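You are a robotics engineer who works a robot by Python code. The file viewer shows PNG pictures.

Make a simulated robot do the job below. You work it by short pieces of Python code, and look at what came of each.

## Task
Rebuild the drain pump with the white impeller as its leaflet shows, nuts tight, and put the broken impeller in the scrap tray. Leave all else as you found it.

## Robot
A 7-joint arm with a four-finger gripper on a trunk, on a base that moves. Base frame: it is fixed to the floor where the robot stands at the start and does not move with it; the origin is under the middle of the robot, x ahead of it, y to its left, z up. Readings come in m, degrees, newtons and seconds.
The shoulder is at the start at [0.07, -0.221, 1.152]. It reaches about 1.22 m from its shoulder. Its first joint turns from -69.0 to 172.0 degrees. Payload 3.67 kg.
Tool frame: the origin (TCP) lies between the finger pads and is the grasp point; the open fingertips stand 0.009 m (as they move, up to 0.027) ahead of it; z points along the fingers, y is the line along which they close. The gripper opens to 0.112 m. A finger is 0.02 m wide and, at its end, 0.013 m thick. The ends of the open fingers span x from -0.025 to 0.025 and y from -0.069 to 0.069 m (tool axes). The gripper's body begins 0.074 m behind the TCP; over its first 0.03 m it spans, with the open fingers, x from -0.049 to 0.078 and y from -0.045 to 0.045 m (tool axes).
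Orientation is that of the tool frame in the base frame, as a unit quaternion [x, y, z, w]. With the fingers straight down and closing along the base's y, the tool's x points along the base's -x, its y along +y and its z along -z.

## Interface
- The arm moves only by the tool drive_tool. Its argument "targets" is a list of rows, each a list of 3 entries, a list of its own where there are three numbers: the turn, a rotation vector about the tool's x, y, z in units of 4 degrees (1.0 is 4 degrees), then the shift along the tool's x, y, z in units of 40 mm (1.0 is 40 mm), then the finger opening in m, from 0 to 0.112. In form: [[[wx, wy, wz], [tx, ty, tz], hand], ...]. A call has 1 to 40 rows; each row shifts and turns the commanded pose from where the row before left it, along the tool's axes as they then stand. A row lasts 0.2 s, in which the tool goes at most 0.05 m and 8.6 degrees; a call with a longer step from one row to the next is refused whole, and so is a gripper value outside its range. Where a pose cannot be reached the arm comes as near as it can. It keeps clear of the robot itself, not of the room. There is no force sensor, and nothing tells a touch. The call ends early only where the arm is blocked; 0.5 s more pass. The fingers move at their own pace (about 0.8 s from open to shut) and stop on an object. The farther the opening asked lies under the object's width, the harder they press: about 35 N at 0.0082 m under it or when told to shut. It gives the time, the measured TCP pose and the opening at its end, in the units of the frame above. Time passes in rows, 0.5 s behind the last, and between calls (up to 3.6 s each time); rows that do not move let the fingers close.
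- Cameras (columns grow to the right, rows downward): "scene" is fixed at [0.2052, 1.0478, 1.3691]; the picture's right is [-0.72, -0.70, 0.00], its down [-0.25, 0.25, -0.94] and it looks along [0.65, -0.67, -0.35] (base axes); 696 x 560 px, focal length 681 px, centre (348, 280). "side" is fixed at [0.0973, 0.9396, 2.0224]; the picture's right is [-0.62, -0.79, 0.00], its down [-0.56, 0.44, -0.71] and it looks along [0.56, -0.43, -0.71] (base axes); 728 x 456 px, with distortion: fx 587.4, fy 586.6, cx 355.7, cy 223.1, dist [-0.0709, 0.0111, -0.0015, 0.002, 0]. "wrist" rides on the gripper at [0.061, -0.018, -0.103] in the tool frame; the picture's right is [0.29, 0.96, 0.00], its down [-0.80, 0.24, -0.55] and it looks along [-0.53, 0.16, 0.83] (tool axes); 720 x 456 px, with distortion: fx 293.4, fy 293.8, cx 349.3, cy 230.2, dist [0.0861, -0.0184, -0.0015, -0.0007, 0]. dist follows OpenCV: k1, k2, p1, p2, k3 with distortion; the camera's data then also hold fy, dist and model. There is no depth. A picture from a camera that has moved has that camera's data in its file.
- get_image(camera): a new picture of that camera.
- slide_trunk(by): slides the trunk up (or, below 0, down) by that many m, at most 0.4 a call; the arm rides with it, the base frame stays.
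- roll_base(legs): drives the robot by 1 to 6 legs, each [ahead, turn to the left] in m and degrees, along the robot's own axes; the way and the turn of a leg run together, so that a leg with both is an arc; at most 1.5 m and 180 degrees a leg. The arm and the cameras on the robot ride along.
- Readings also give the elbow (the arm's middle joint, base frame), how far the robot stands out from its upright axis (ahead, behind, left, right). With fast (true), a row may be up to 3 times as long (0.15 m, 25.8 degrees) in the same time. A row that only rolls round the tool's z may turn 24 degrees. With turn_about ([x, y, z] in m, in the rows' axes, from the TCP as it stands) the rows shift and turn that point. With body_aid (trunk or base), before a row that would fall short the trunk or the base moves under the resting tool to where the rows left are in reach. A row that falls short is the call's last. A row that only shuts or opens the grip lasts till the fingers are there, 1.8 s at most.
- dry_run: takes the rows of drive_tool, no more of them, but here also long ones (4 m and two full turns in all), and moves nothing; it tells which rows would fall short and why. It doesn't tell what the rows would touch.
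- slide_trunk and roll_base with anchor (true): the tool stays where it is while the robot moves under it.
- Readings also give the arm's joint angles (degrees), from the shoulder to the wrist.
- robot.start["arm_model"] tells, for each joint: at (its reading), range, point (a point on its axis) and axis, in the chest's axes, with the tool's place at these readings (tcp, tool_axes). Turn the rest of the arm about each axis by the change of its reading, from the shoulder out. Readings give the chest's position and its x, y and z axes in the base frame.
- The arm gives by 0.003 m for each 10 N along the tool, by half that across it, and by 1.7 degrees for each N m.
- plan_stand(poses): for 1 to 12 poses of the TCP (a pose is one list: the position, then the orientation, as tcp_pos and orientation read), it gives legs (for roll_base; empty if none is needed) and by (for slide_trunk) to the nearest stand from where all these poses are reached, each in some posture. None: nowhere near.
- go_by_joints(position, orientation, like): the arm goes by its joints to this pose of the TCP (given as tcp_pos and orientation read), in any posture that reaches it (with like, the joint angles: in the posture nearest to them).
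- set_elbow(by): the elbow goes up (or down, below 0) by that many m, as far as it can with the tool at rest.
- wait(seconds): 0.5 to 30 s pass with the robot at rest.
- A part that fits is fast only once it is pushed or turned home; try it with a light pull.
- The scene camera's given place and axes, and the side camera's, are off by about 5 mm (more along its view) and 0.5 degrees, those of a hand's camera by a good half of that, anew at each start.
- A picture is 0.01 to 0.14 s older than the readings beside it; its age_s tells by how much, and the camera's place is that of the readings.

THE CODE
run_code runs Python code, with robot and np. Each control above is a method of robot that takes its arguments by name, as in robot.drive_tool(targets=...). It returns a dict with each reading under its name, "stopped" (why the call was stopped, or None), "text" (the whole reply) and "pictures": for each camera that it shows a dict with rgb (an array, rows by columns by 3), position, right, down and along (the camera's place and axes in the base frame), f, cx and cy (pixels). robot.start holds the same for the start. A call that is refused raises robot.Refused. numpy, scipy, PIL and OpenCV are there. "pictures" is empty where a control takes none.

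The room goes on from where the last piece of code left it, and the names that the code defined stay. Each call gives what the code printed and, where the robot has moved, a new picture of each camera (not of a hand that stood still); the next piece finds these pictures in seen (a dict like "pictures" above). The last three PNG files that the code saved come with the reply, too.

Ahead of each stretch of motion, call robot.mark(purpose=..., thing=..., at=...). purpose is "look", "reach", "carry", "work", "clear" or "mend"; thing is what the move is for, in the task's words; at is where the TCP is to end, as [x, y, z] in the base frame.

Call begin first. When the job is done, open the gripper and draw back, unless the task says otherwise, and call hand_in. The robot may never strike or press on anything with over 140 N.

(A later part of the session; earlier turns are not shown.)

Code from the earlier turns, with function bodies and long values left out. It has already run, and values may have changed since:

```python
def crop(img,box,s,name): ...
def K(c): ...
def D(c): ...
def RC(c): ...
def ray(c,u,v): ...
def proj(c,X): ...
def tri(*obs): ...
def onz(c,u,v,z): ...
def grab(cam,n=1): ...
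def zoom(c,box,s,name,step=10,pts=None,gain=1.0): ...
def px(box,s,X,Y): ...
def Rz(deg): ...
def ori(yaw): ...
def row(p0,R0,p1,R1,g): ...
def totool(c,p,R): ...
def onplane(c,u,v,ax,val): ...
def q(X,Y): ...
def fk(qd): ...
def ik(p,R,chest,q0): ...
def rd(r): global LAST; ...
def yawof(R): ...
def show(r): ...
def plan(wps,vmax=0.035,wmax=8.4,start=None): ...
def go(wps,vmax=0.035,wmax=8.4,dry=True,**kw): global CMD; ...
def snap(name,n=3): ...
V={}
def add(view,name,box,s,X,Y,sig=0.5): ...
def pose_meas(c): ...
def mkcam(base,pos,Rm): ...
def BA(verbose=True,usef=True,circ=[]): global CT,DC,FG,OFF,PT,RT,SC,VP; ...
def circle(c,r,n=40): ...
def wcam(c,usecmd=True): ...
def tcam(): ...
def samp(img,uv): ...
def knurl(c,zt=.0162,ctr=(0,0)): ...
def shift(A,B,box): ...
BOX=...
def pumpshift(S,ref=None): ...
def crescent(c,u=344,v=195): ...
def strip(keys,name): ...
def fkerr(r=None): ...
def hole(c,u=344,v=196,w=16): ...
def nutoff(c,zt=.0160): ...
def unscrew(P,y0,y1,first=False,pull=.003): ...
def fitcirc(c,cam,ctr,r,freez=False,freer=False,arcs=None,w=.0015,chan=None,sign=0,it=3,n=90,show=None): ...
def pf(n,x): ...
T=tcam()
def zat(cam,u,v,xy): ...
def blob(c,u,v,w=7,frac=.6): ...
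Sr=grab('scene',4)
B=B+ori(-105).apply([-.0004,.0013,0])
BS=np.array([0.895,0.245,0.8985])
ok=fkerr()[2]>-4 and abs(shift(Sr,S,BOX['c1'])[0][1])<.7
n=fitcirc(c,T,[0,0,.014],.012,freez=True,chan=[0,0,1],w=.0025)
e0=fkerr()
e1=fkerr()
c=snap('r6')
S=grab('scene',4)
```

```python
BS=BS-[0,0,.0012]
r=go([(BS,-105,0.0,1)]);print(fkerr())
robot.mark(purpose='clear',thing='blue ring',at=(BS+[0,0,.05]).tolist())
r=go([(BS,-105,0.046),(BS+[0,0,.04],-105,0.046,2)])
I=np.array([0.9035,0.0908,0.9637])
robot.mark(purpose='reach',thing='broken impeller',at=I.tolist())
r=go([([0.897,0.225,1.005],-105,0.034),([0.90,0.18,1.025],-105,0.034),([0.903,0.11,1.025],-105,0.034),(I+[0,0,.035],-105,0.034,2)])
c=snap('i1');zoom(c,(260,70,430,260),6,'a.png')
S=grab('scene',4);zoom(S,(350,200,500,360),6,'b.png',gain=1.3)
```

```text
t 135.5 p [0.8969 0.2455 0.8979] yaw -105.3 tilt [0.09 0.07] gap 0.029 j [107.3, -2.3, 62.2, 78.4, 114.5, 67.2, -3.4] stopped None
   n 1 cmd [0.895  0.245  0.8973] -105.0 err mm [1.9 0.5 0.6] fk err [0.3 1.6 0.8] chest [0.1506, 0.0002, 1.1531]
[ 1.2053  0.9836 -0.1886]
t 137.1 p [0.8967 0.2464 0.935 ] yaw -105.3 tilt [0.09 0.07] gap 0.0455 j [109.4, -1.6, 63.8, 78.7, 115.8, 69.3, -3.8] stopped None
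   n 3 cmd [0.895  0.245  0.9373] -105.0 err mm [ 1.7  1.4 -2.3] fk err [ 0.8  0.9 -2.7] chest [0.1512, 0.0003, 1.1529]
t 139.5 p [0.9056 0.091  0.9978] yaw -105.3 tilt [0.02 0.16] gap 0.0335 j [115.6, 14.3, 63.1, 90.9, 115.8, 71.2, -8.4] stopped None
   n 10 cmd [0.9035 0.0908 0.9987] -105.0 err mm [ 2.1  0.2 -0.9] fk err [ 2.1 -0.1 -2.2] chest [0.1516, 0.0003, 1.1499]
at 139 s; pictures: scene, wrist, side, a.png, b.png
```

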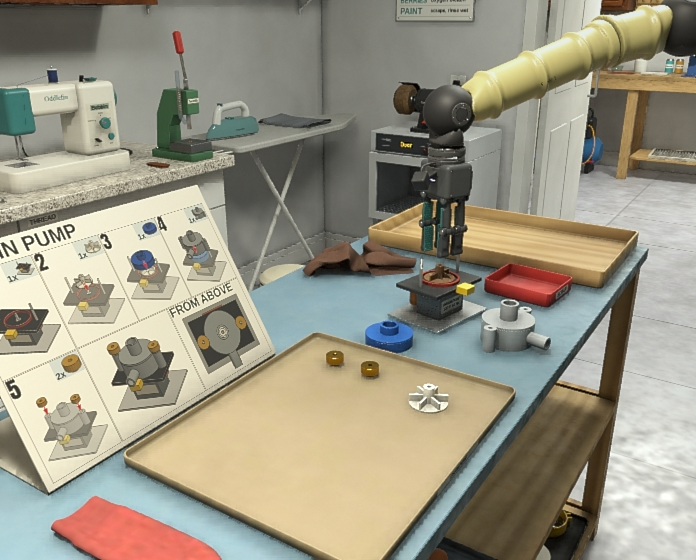

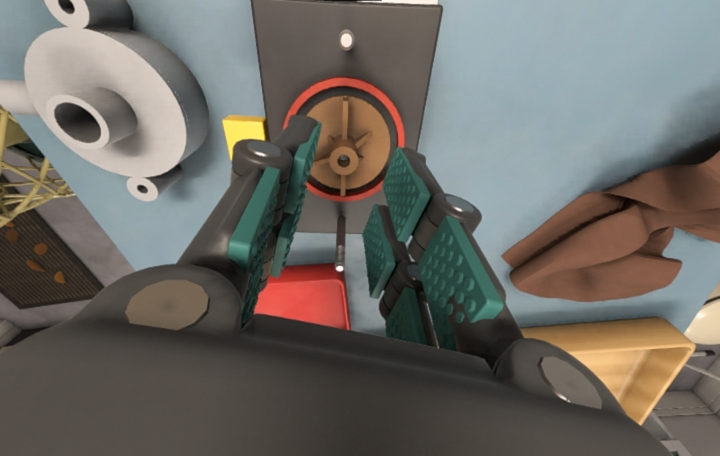

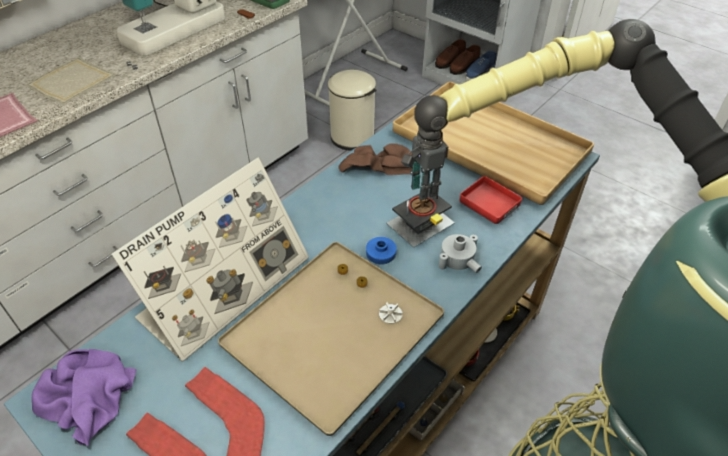

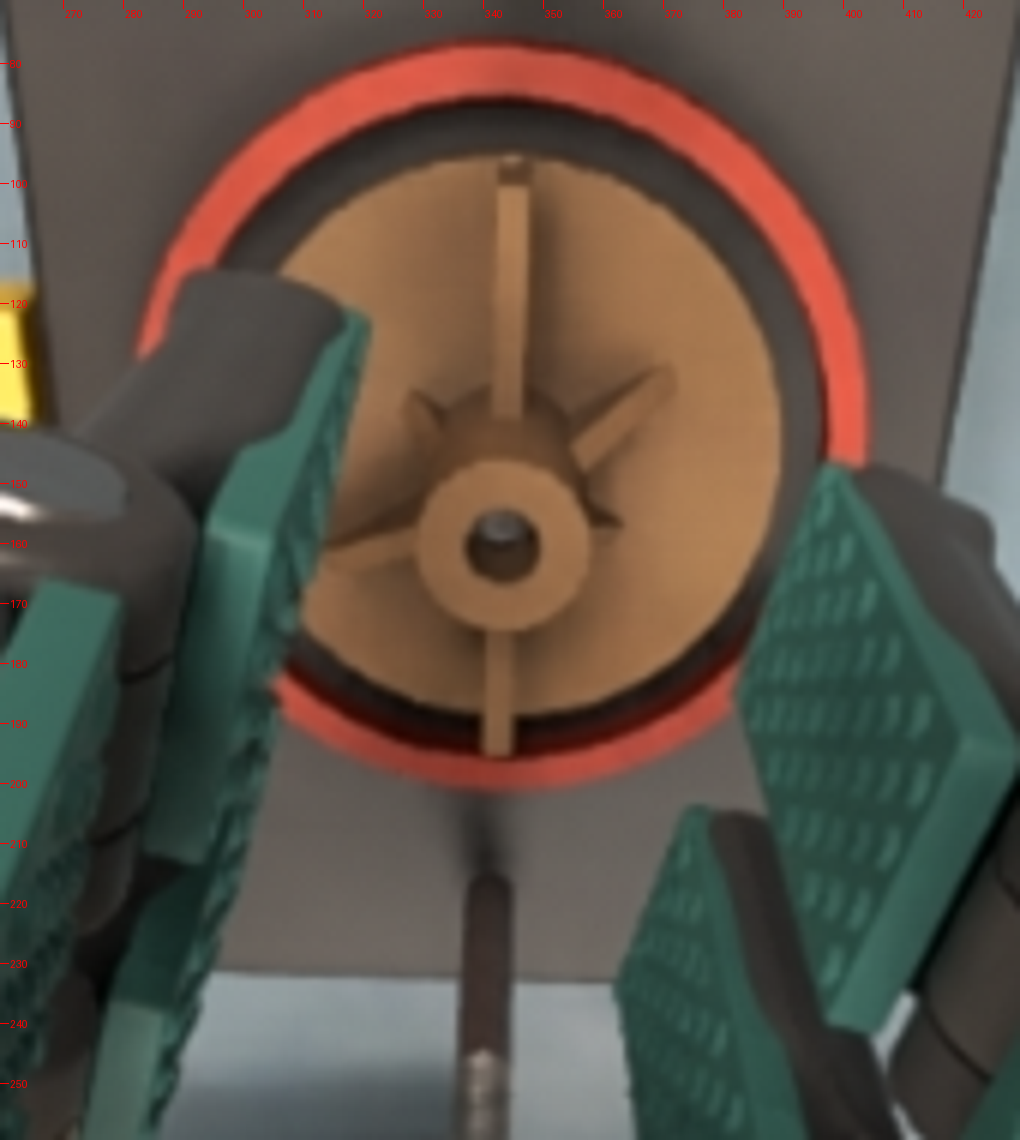

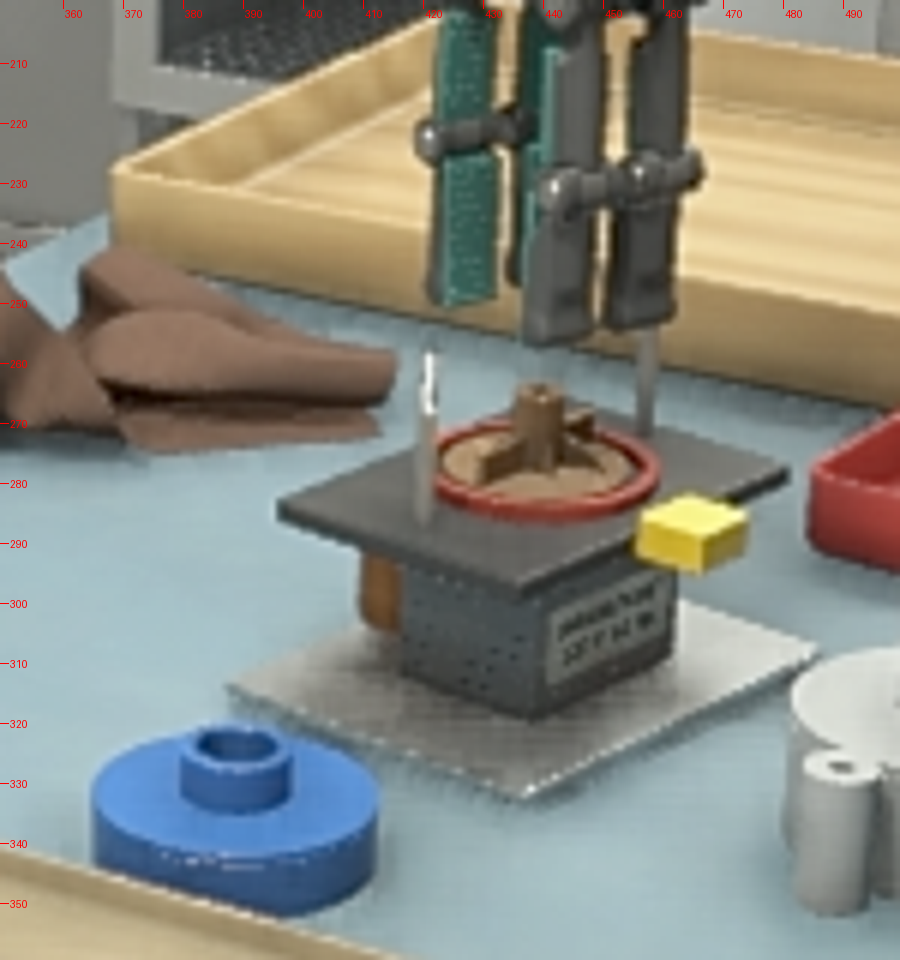

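```python
c=V['i1']
def studs(c,gl,gr,wl=9,wr=5):
    sL=blob(c,*gl,wl,.75);sR=blob(c,*gr,wr)
    zs=np.linspace(-.03,.12,3001);o,dl=ray(T,*sL);_,dr=ray(T,*sR)
    A=o+dl*((zs-o[2])/dl[2])[:,None];Bq=o+dr*((zs-o[2])/dr[2])[:,None]
    j=np.argmin(abs(np.linalg.norm(A-Bq,axis=1)-.1085));d=A[j]-Bq[j]
    return (A[j]+Bq[j])/2,np.degrees(np.arctan2(d[1],d[0])),sL,sR
m,ang,sL,sR=studs(c,(346,40),(339.5,268));print(m*1000,ang,sL,sR)
for k,gl,gr in[('r1',(347.4,52),(340.6,267.3)),('r2',(354.5,61.5),(343,317)),('h1',(347.6,53),(342.3,243.5)),('h3',(351.5,47),(342.5,279.5))]:
    print(k,studs(V[k],gl,gr,wl=11)[:2],V[k]['cmd']['p'])
hb=fitcirc(c,T,onplane(T,343.3,160.5,2,m[2]+.026),.008,freer=True,chan=[1,0,0]);pf('hub',hb)
hh=fitcirc(c,T,hb[0],.0035,freer=True,chan=[1,0,0],w=.001);pf('hole',hh)
for dz in(.050,.052,.054):
    d=fitcirc(c,T,[m[0],m[1],m[2]+dz],.028,freer=True,chan=[1,0,-1],arcs=[(-30,70),(130,210)],w=.002);pf('disc',d)
    s=fitcirc(c,T,[m[0],m[1],m[2]+dz],.0365,freer=True,chan=[1,-1,0],arcs=[(-50,70),(130,195)],w=.002,sign=-1);pf('seal',s)
zoom(c,(260,70,430,260),6,'a.png',pts=np.vstack([hb[3],hh[3],d[3],s[3]]))
```

```text
[ 2.2341 -1.8058 26.    ] -14.433355500368052 [345.9252  39.7831] [339.2766 268.0799]
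r1 (array([-0.0014, -0.0001,  0.0312]), np.float64(-14.520009359293791)) [0.903  0.0918 1.007 ]
r2 (array([-0.001 ,  0.0018, -0.0059]), np.float64(-14.400616335118334)) [0.9025 0.0912 0.968 ]
h1 (array([-0.0029,  0.0008,  0.0577]), np.float64(-14.782064426543984)) [0.9025 0.0935 1.0315]
h3 (array([0.001 , 0.0006, 0.018 ]), np.float64(-14.40199760253709)) [0.903  0.0911 0.9915]
hub [ 2.43 -1.43 52.  ] r 7.91 med 0.05 n 90
hole [ 2.48 -1.46 52.  ] r 3.45 med 0.04 n 90
disc [ 2.46 -1.53 76.  ] r 28.16 med 0.04 n 45
seal [ 2.14 -1.8  76.  ] r 37.17 med 0.05 n 46
disc [ 1.84 -1.37 78.  ] r 28.47 med 0.04 n 45
seal [ 1.52 -1.64 78.  ] r 37.59 med 0.05 n 46
disc [ 1.22 -1.21 80.  ] r 28.79 med 0.04 n 45
seal [ 0.9  -1.48 80.  ] r 38.01 med 0.05 n 46
at 139 s; pictures: a.png
```

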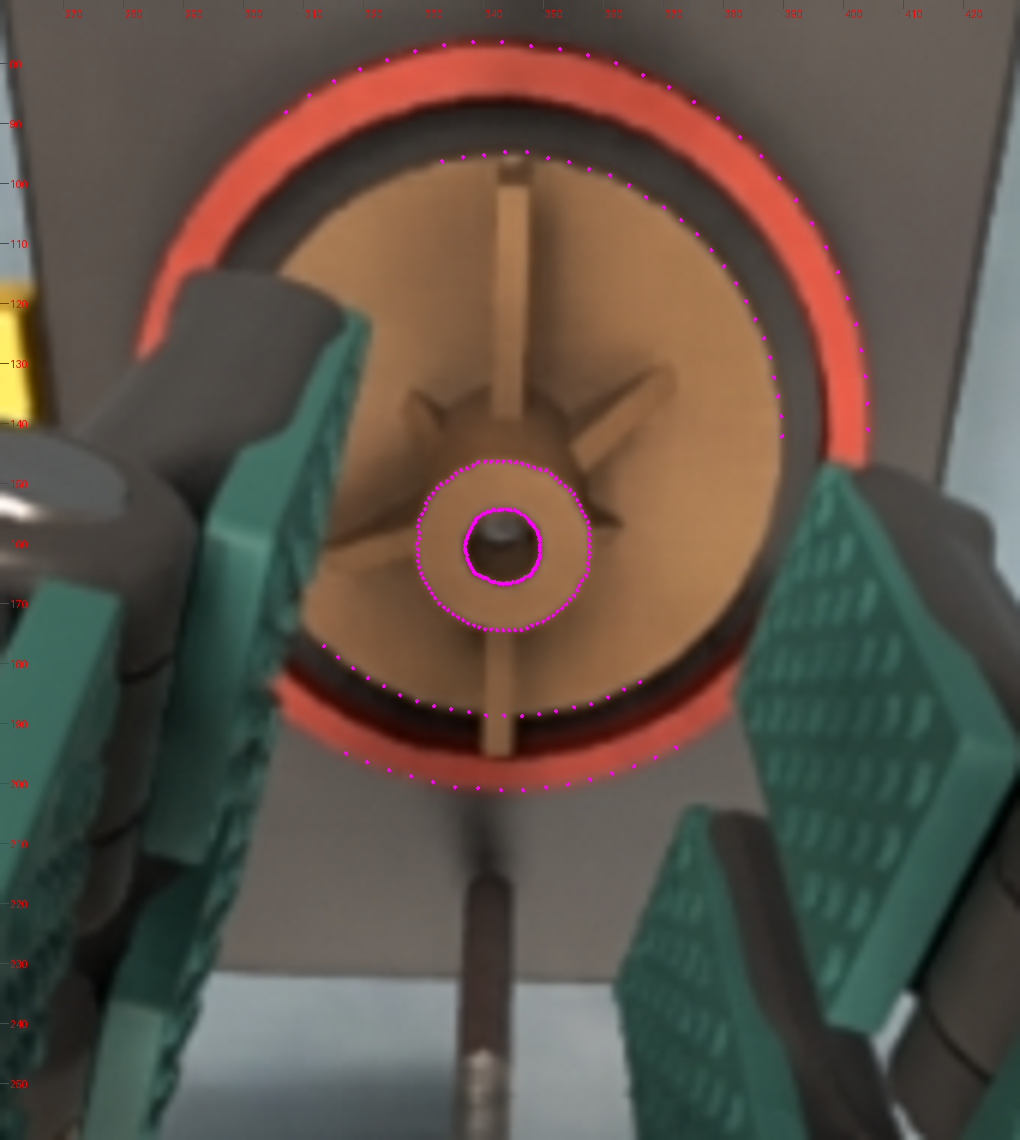

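```python
I=np.array([0.9035,0.0908,0.9627])+ori(-105).apply([.0024,-.0010,0]);print(I)
robot.mark(purpose='reach',thing='broken impeller',at=I.tolist())
r=go([(I+[0,0,.015],-105,0.028),(I,-105,0.028,2)])
c=snap('i2')
hb=fitcirc(c,T,[0,0,.016],.0079,chan=[1,0,0],w=.003);pf('hub',hb)
m=studs(c,(353,60),(343,322),wl=14,wr=9);print(m)
zoom(c,(220,0,480,330),4,'a.png',pts=hb[3])
Si=grab('scene',4);zoom(Si,(380,200,500,345),7,'b.png',gain=1.3);pumpshift(Si,S)
```

```text
[0.9032 0.0934 0.9627]
t 140.5 p [0.9061 0.0941 0.9614] yaw -105.3 tilt [-0.07  0.09] gap 0.0276 j [113.5, 13.5, 61.9, 91.0, 114.1, 69.0, -7.6] stopped None
   n 3 cmd [0.9032 0.0934 0.9627] -105.0 err mm [ 2.9  0.7 -1.3] fk err [ 2.1  1.6 -2.8] chest [0.1516, 0.0003, 1.1498]
hub [-2.06  0.05 16.  ] r 7.90 med 0.10 n 88
(array([-0.0017, -0.0004, -0.0108]), np.float64(-14.549014507056599), array([346.0963,  63.6398]), array([338.3418, 326.0761]))
c1 [-0.0856  0.0251] 0.999 | c2 [-0.0494 -0.0204] 0.997 | c3 [ 0.0608 -0.0261] 1.0 | yel [0.0581 0.0249] 0.999 | ref [-0.0104 -0.0097] 0.999 |
at 140 s; pictures: scene, wrist, side, a.png, b.png
```

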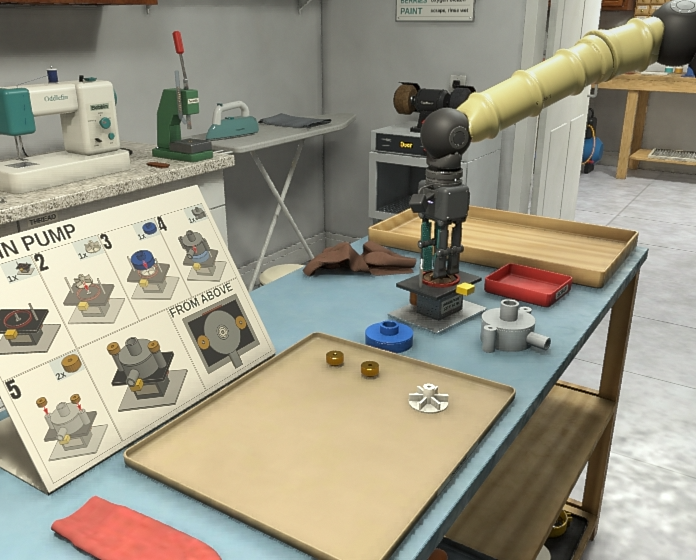

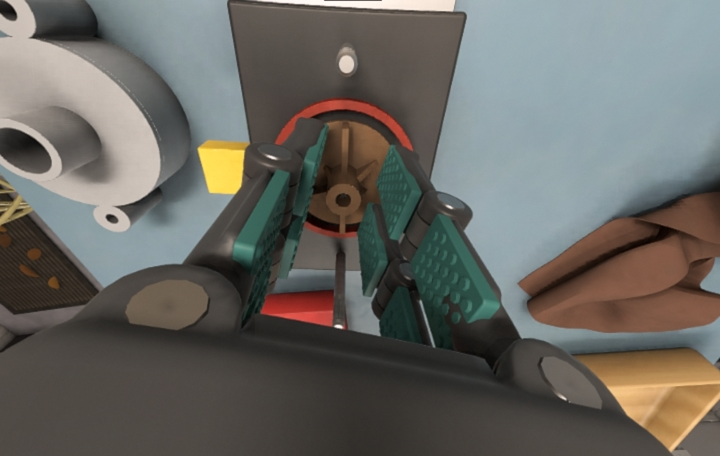

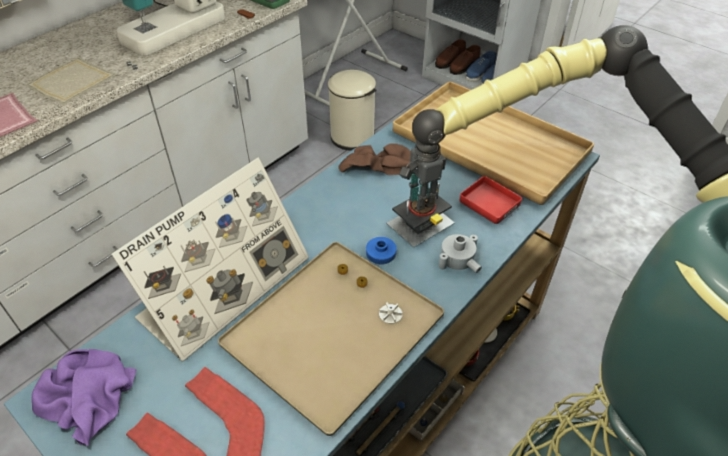

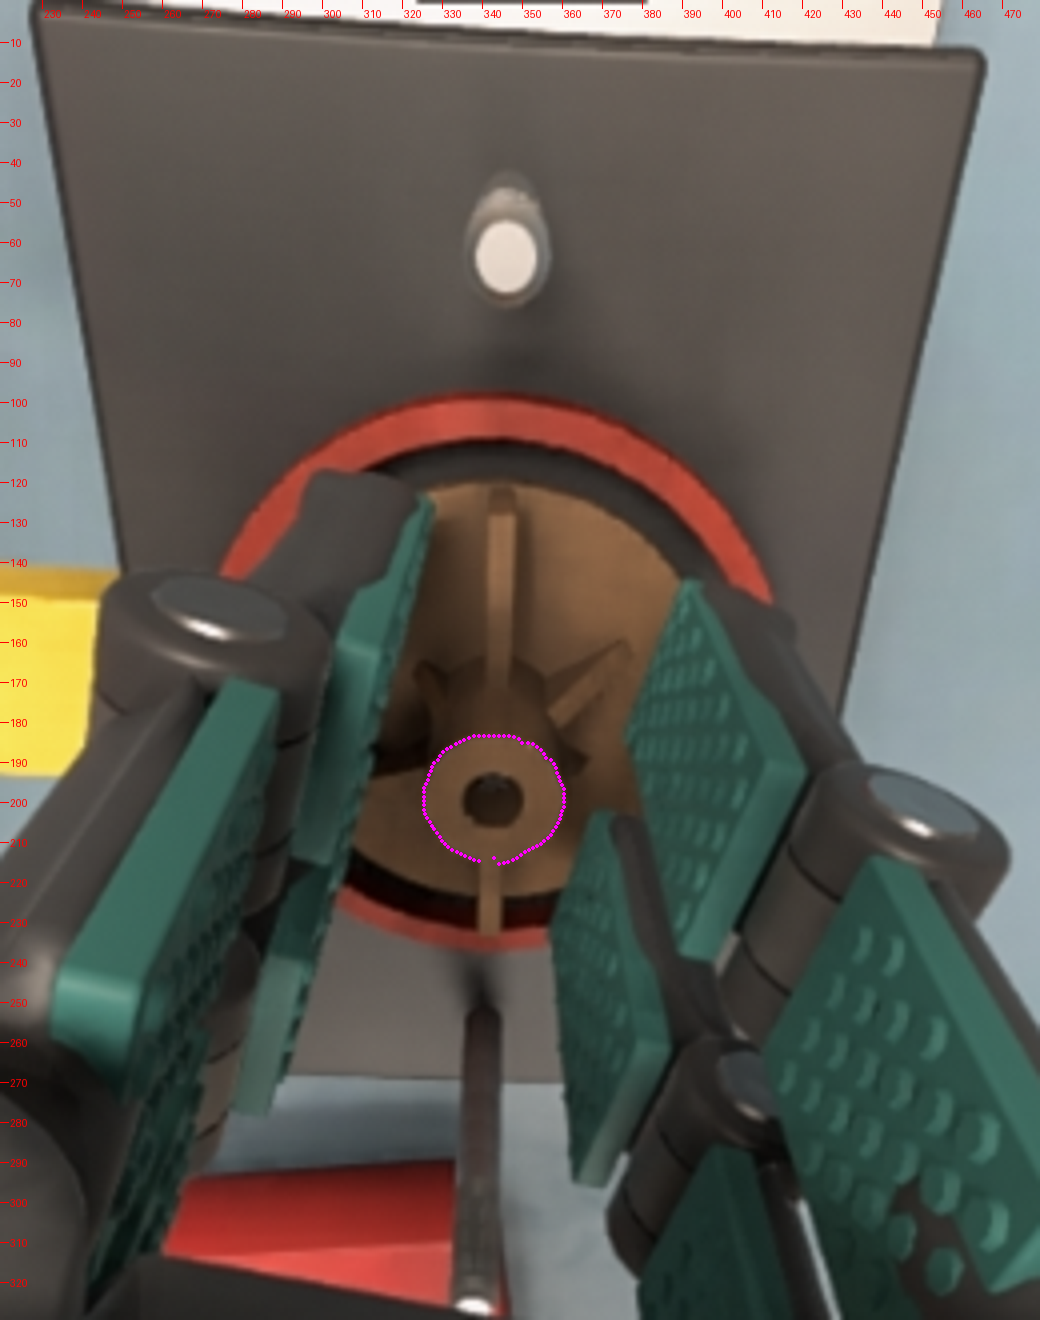

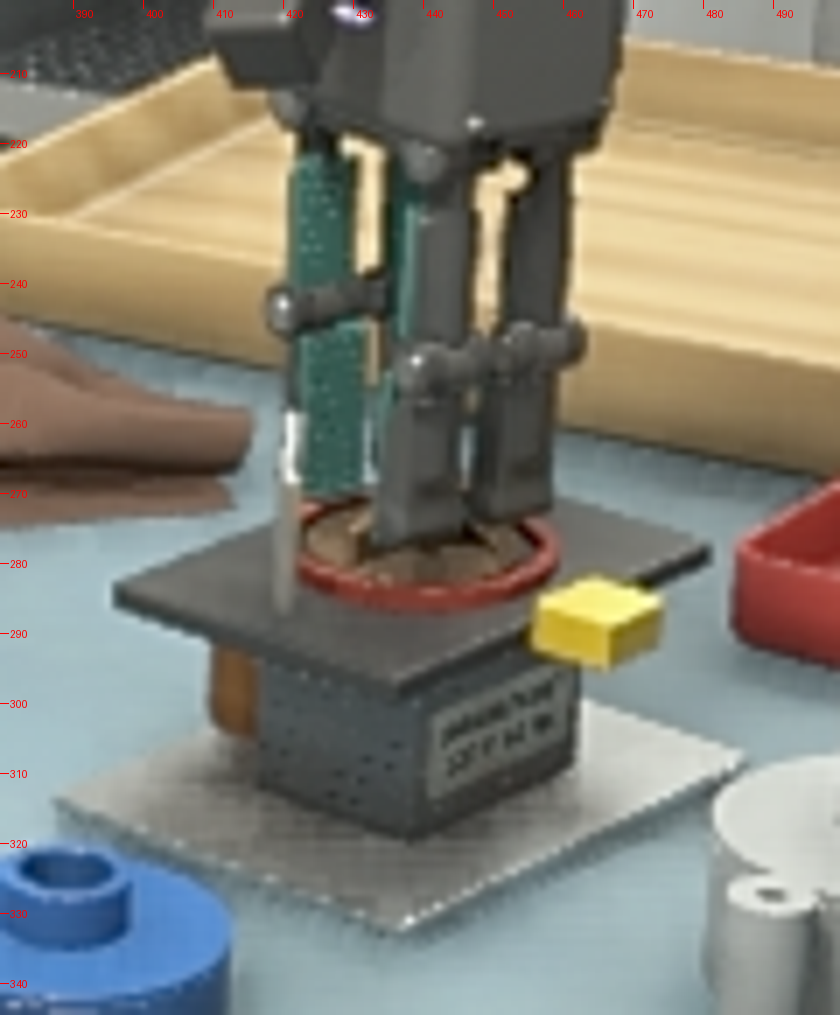

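```python
I=I+ori(-105).apply([-.0015,-.0001,0])+[0,0,.0003];print(I)
r=go([(I,-105,0.02),(I,-105,0.0)])
c=snap('i3');hb=fitcirc(c,T,[0,0,.0155],.0035,chan=[1,0,0],w=.002);pf('hole',hb)
m=studs(c,(348,60),(340,324),wl=14,wr=9);print(m);e0=fkerr();print(e0)
robot.mark(purpose='work',thing='broken impeller',at=(I+[0,0,.03]).tolist())
r=go([(I+[0,0,.004],-105,0.0,2)]);print(fkerr())
c=snap('i4');hb=fitcirc(c,T,[0,0,.0155],.0035,chan=[1,0,0],w=.002);pf('hole',hb)
m=studs(c,(348,58),(340,320),wl=14,wr=9);print(m)
zoom(c,(220,0,480,330),4,'a.png',pts=hb[3])
S=grab('scene',4);zoom(S,(380,200,500,345),7,'b.png',gain=1.3);pumpshift(S,Si)
```

```text
[0.9027 0.092  0.963 ]
t 141.1 p [0.9045 0.0942 0.9606] yaw -105.3 tilt [-0.07  0.09] gap 0.0104 j [113.5, 13.6, 61.8, 91.2, 114.1, 68.9, -7.5] stopped None
   n 2 cmd [0.9027 0.092  0.963 ] -105.0 err mm [ 1.8  2.2 -2.4] fk err [ 1.6  2.  -4.4] chest [0.1517, 0.0004, 1.1498]
hole [-0.65  0.18 15.5 ] r 3.50 med 0.12 n 90
(array([-0.0008,  0.0001, -0.0108]), np.float64(-14.414251130247212), array([349.2718,  60.2899]), array([339.5771, 324.9596]))
[ 1.5112  1.1978 -1.655 ]
t 141.9 p [0.9035 0.0934 0.9655] yaw -105.3 tilt [0.09 0.07] gap 0.0104 j [113.8, 13.7, 62.0, 91.3, 114.2, 69.2, -7.5] stopped None
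   n 2 cmd [0.9027 0.092  0.967 ] -105.0 err mm [ 0.8  1.4 -1.5] fk err [ 1.2  1.7 -3.4] chest [0.1517, 0.0003, 1.1498]
[ 1.0417  0.9623 -0.6648]
hole [-0.63  0.28 15.5 ] r 3.50 med 0.16 n 90
(array([-0.0002,  0.0002, -0.007 ]), np.float64(-14.434289191132954), array([350.1619,  56.8912]), array([340.3748, 317.7442]))
c1 [ 0.0747 -0.0082] 0.999 | c2 [ 0.0664 -0.0031] 0.998 | c3 [-0.0099  0.0085] 1.0 | yel [-0.0118 -0.0111] 0.999 | ref [ 0.0255 -0.0196] 1.0 |
at 142 s; pictures: scene, wrist, side, a.png, b.png
```

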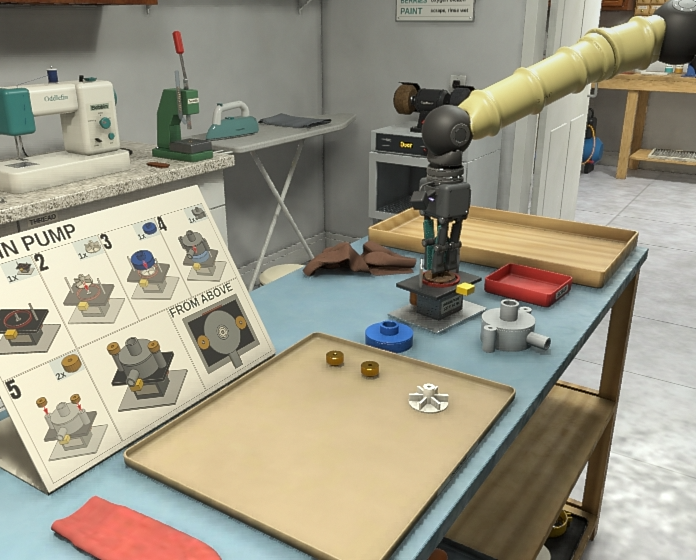

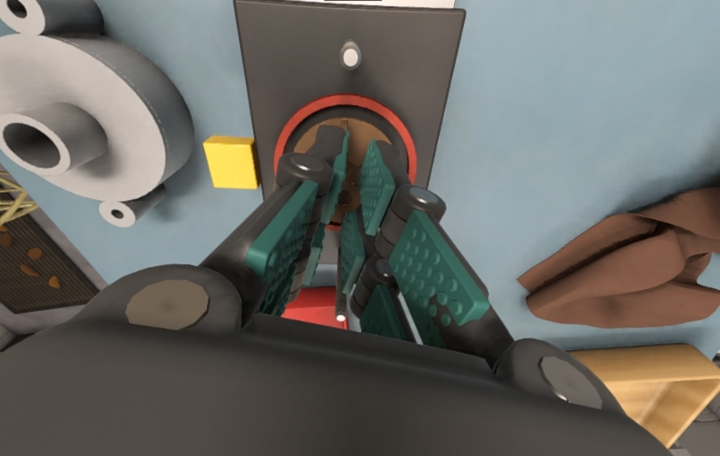

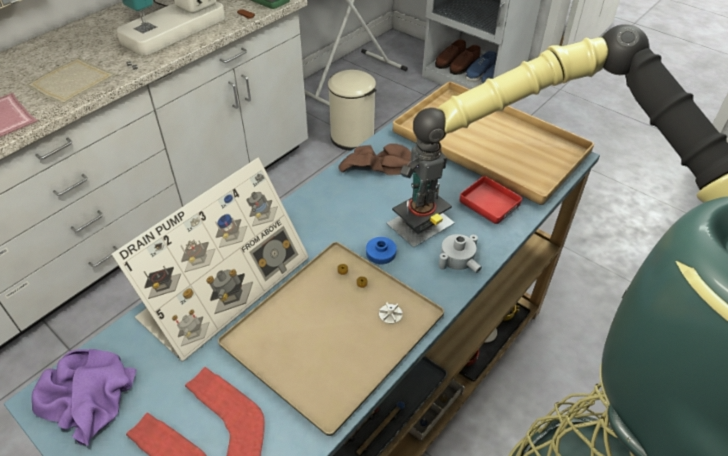

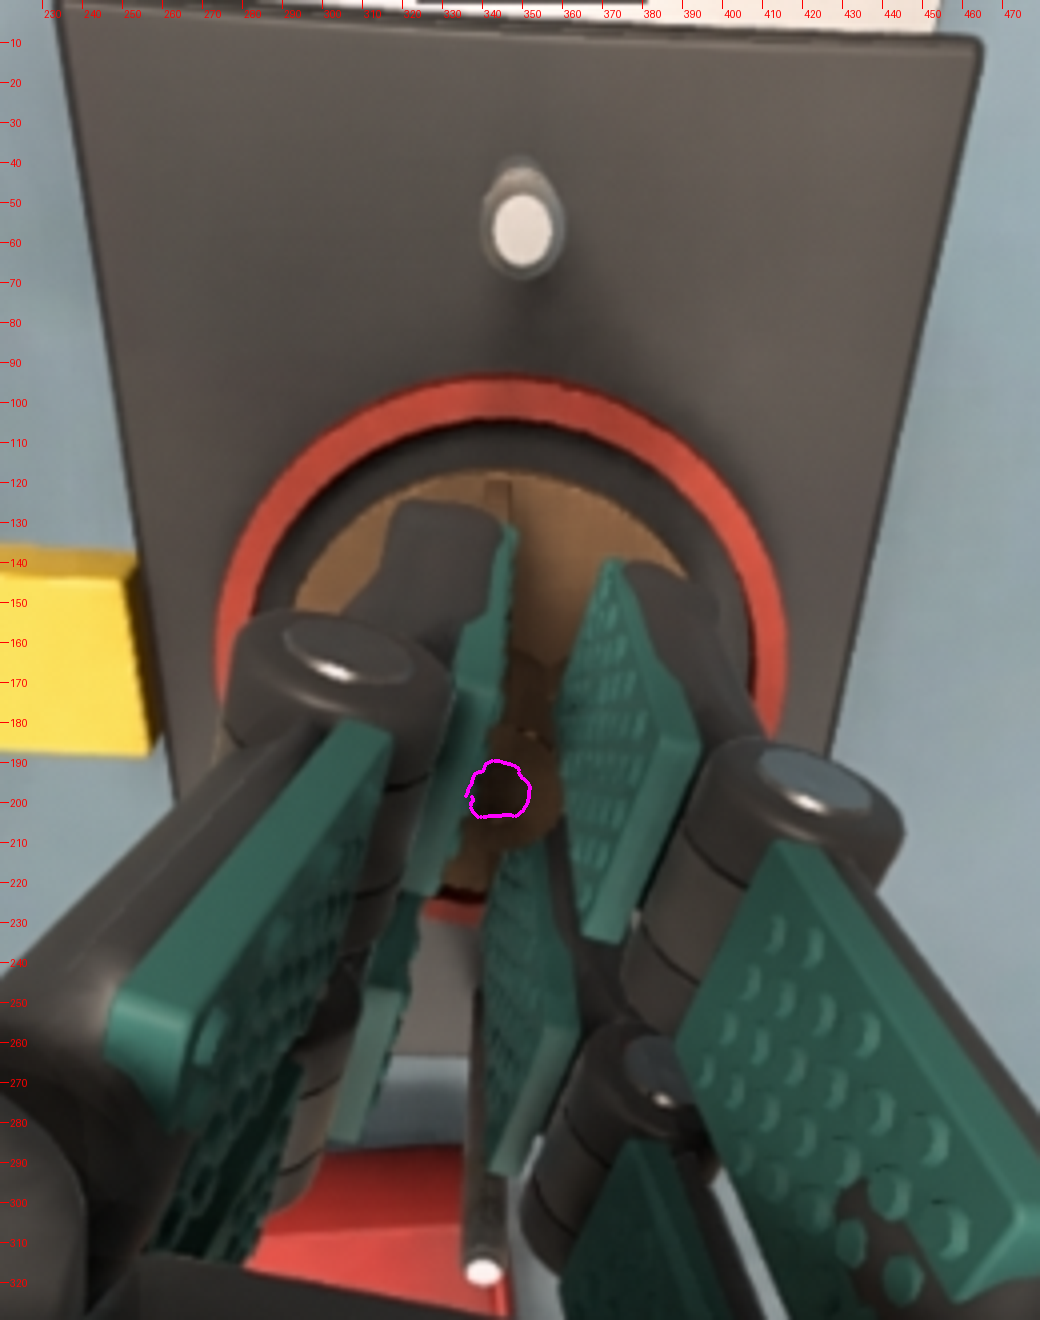

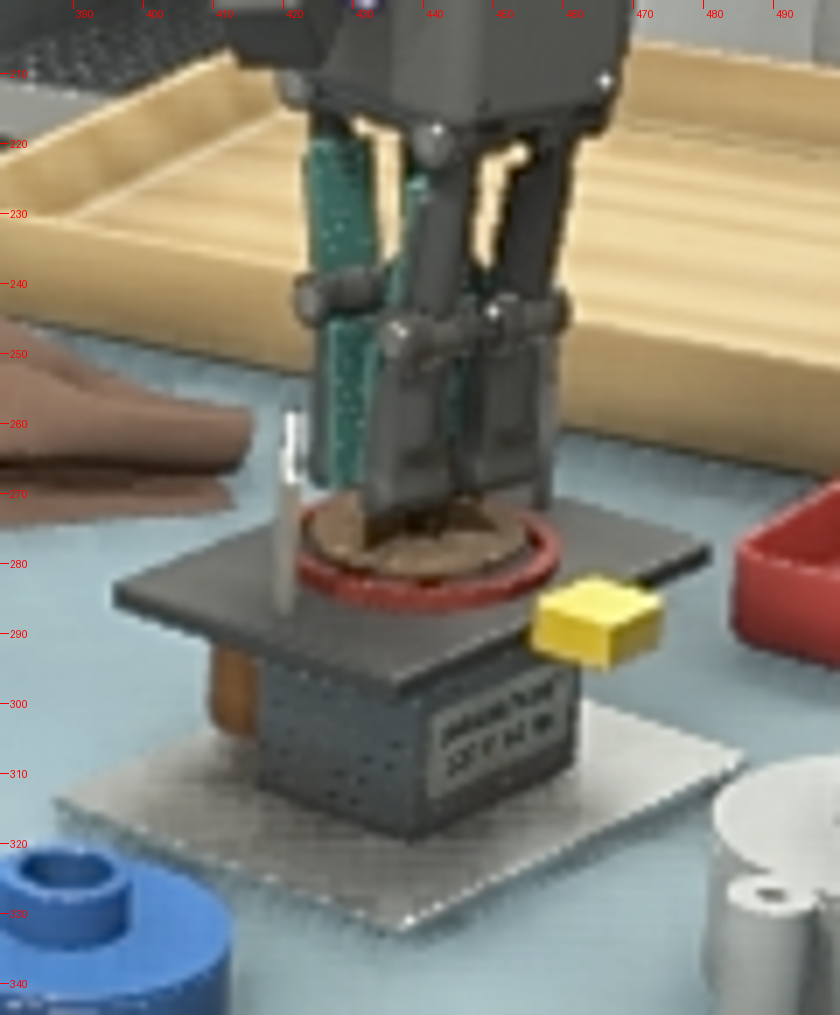

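```python
SCR=np.array([0.842,-0.126,0.895])
print([onz(SC,u,v,.877).round(3) for u,v in [(485,278),(509,263),(572,277),(549,295)]])
robot.mark(purpose='carry',thing='broken impeller',at=SCR.tolist())
r=go([(I+[0,0,.03],-105,0.0,3)]);c=snap('i5');S=grab('scene',3);pumpshift(S,Si)
zoom(c,(220,0,480,330),4,'a.png')
r=go([(I+[0,0,.07],-105,0.0,2),([0.885,0.02,1.035],-105,0.0),([0.853,-0.09,1.0],-105,0.0),(SCR+[0,0,.05],-105,0.0),(SCR+[0,0,.007],-105,0.0,2)])
e0=fkerr();print(e0)
r=go([(SCR,-105,0.0,2)]);e1=fkerr();print(e1)
c=snap('i6');S=grab('scene',4);zoom(S,(380,200,590,345),5,'b.png',gain=1.3);zoom(S,(405,240,475,300),14,'c.png',gain=1.3)
```

```text
[array([ 0.902, -0.058,  0.877]), array([ 0.915, -0.169,  0.877]), array([ 0.779, -0.184,  0.877]), array([ 0.765, -0.066,  0.877])]
t 143.0 p [0.9048 0.0924 0.9937] yaw -105.3 tilt [-0.07  0.09] gap 0.0104 j [115.3, 14.1, 63.1, 90.9, 115.6, 71.0, -8.1] stopped None
   n 3 cmd [0.9027 0.092  0.993 ] -105.0 err mm [2.1 0.4 0.7] fk err [ 2.1  1.1 -0.7] chest [0.1516, 0.0004, 1.1498]
c1 [ 0.0554 -0.0203] 0.998 | c2 [ 0.1839 -0.0749] 0.994 | c3 [-0.0396  0.0539] 0.991 | yel [0.1077 0.02  ] 0.997 | ref [ 0.0196 -0.0027] 0.999 | 
t 146.2 p [ 0.8429 -0.1251  0.9006] yaw -105.3 tilt [-0.07  0.09] gap 0.0104 j [115.9, 36.2, 53.4, 111.0, 103.5, 64.1, -9.8] stopped None
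   n 13 cmd [ 0.842 -0.126  0.902] -105.0 err mm [ 0.9  0.9 -1.4] fk err [-0.9  2.3 -2.8] chest [0.1514, 0.0004, 1.1499]
[-0.768   1.654  -0.2593]
t 147.0 p [ 0.8406 -0.1253  0.8943] yaw -105.3 tilt [0.02 0.16] gap 0.0104 j [115.5, 36.2, 53.2, 111.0, 103.1, 63.7, -9.7] stopped None
   n 2 cmd [ 0.842 -0.126  0.895] -105.0 err mm [-1.4  0.7 -0.7] fk err [-1.2  1.6 -1.6] chest [0.1514, 0.0001, 1.1499]
[-1.031   1.0691  0.8964]
at 147 s; pictures: scene, wrist, side, a.png, b.png, c.png
```

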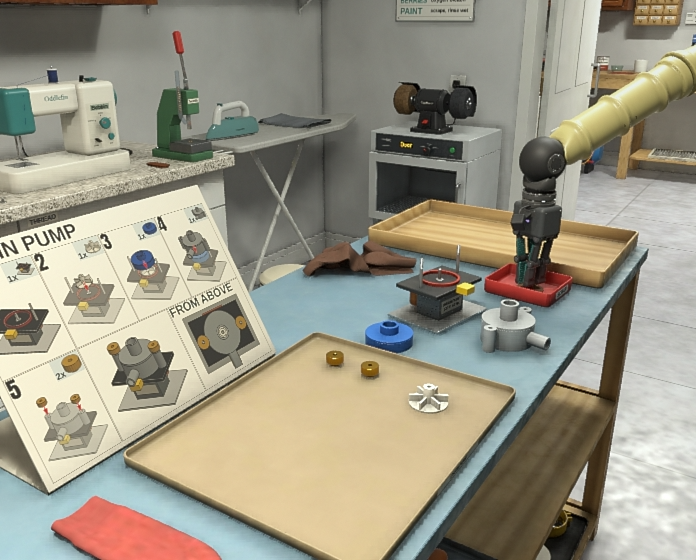

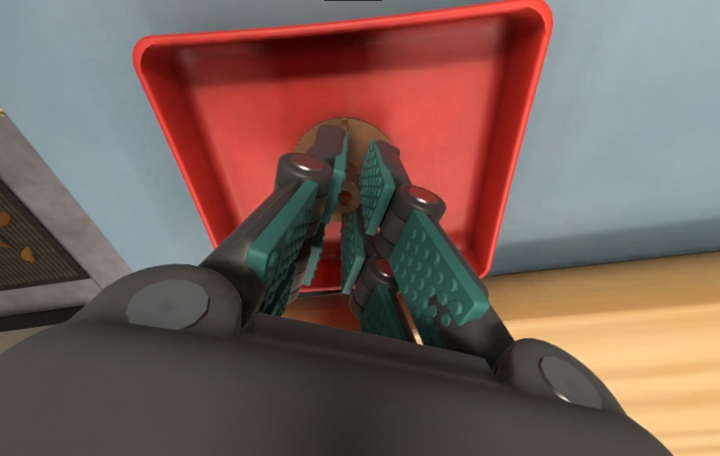

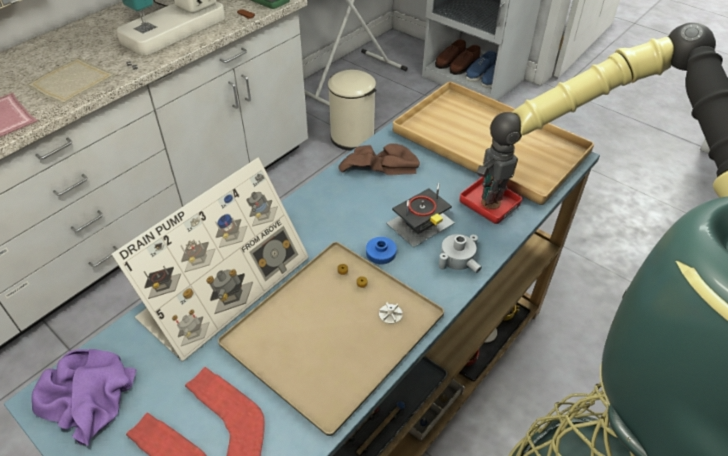

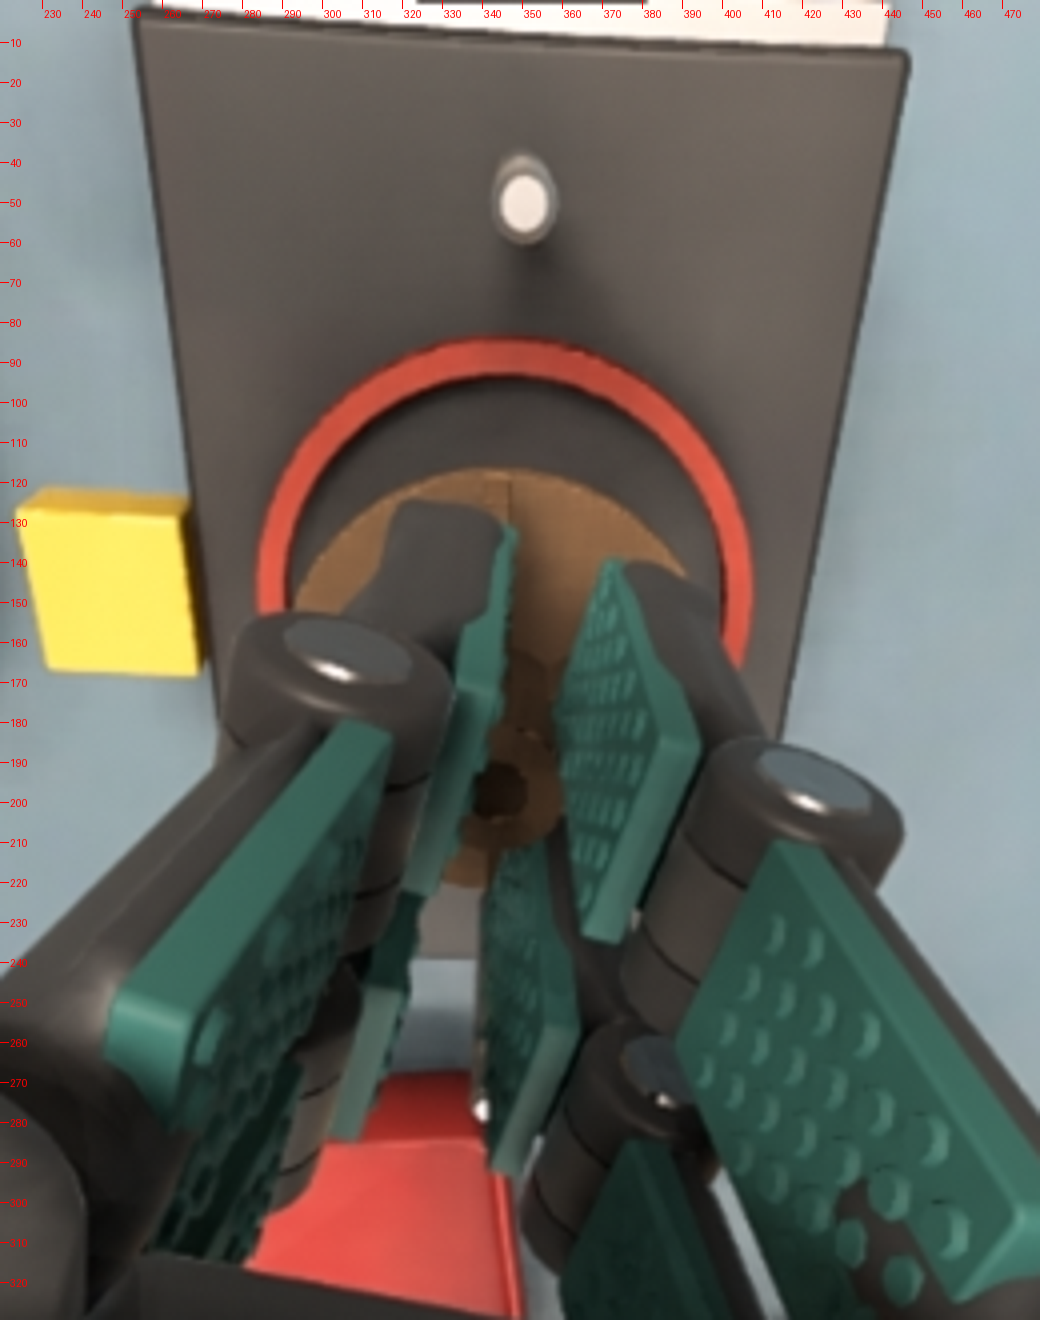

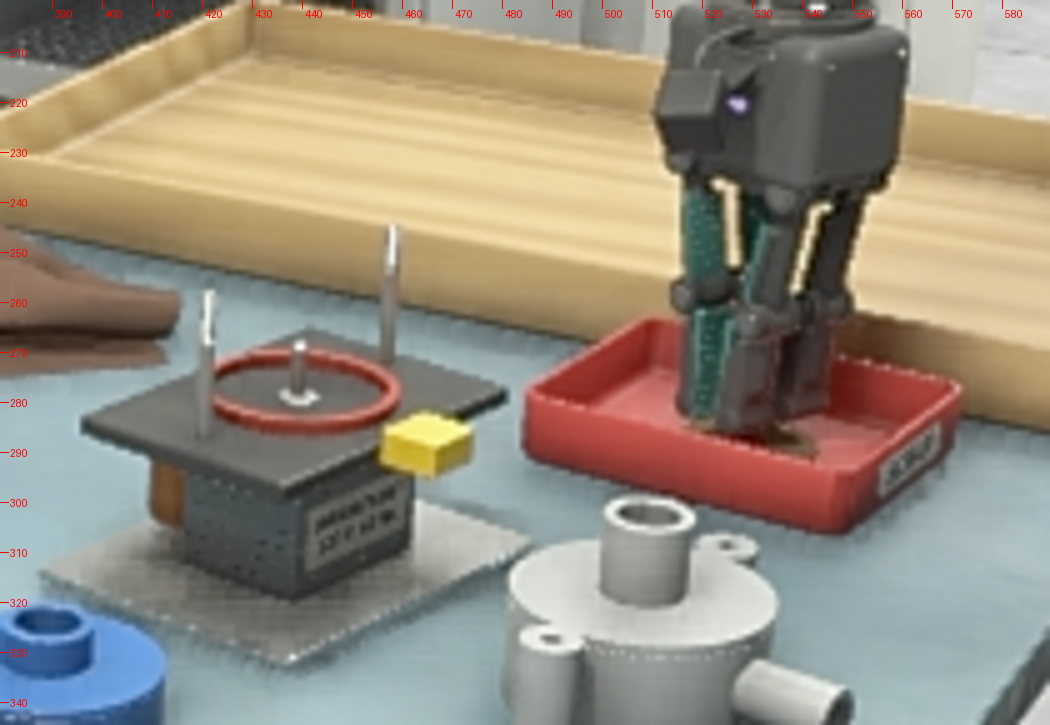

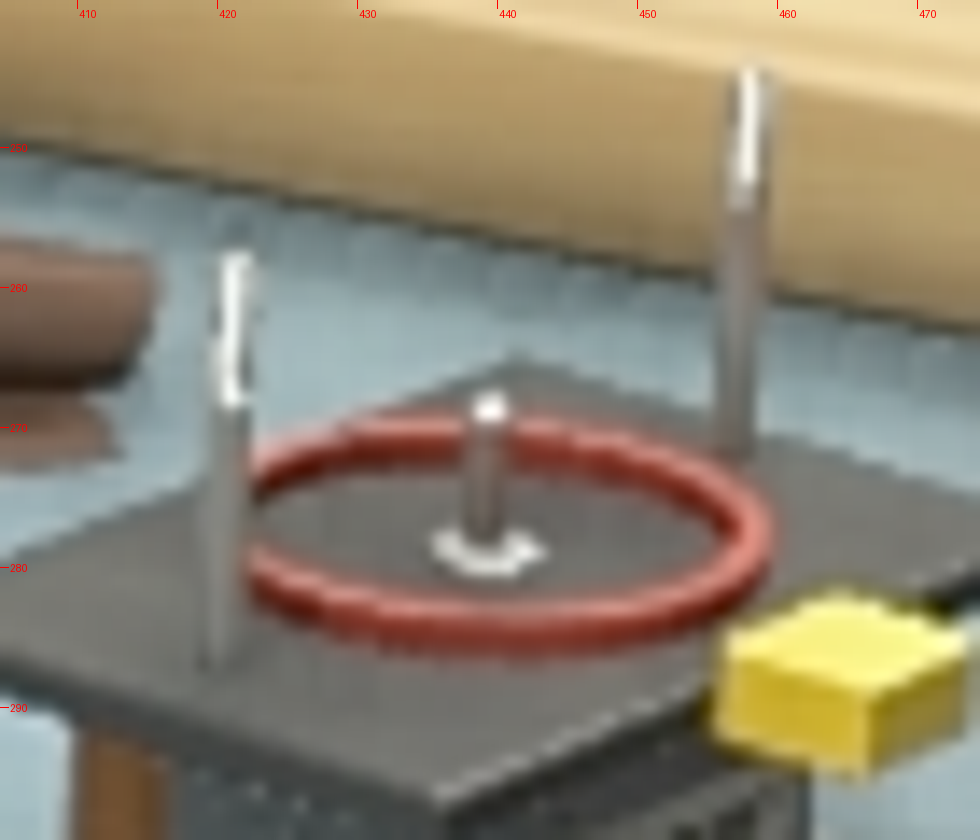

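```python
robot.mark(purpose='clear',thing='broken impeller',at=(SCR+[0,0,.05]).tolist())
r=go([(SCR,-105,0.03),(SCR+[0,0,.045],-105,0.03,2)])
WI=np.array([0.7165,0.359,0.8975])
robot.mark(purpose='reach',thing='white impeller',at=WI.tolist())
r=go([([0.832,-0.085,0.99],-105,0.03),([0.795,0.06,1.005],-105,0.03)])
c=snap('s1');zoom(c,(420,0,680,230),4,'c.png')
r=go([([0.745,0.25,0.995],-105,0.03),([0.72,0.345,0.96],-105,0.03),(WI+[0,0,.035],-105,0.03,2)])
c=snap('j1');zoom(c,(260,70,430,260),6,'a.png')
S=grab('scene',4);zoom(S,(380,230,590,430),5,'b.png',gain=1.3)
```

```text
t 148.3 p [ 0.8423 -0.1254  0.9374] yaw -105.3 tilt [0.02 0.16] gap 0.0307 j [118.5, 36.9, 54.6, 111.0, 106.3, 66.6, -11.1] stopped None
   n 3 cmd [ 0.842 -0.126  0.94 ] -105.0 err mm [ 0.3  0.6 -2.6] fk err [ 0.   0.5 -3.2] chest [0.1517, -0.0001, 1.1498]
t 150.3 p [0.7955 0.0615 1.0042] yaw -105.4 tilt [0.02 0.16] gap 0.0307 j [120.9, 19.9, 62.6, 108.6, 114.4, 67.5, 1.9] stopped None
   n 7 cmd [0.795 0.06  1.005] -105.0 err mm [ 0.5  1.5 -0.8] fk err [-0.2  2.2 -3.5] chest [0.1517, -0.0002, 1.1498]
t 153.1 p [0.7209 0.3613 0.9333] yaw -105.3 tilt [0.02 0.16] gap 0.0307 j [113.7, -11.8, 67.5, 88.8, 116.3, 65.1, 15.2] stopped None
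   n 11 cmd [0.7165 0.359  0.9325] -105.0 err mm [4.4 2.3 0.8] fk err [ 2.7  2.9 -0.9] chest [0.1515, 0.0002, 1.1499]
at 153 s; pictures: scene, wrist, side, c.png, a.png, b.png
```

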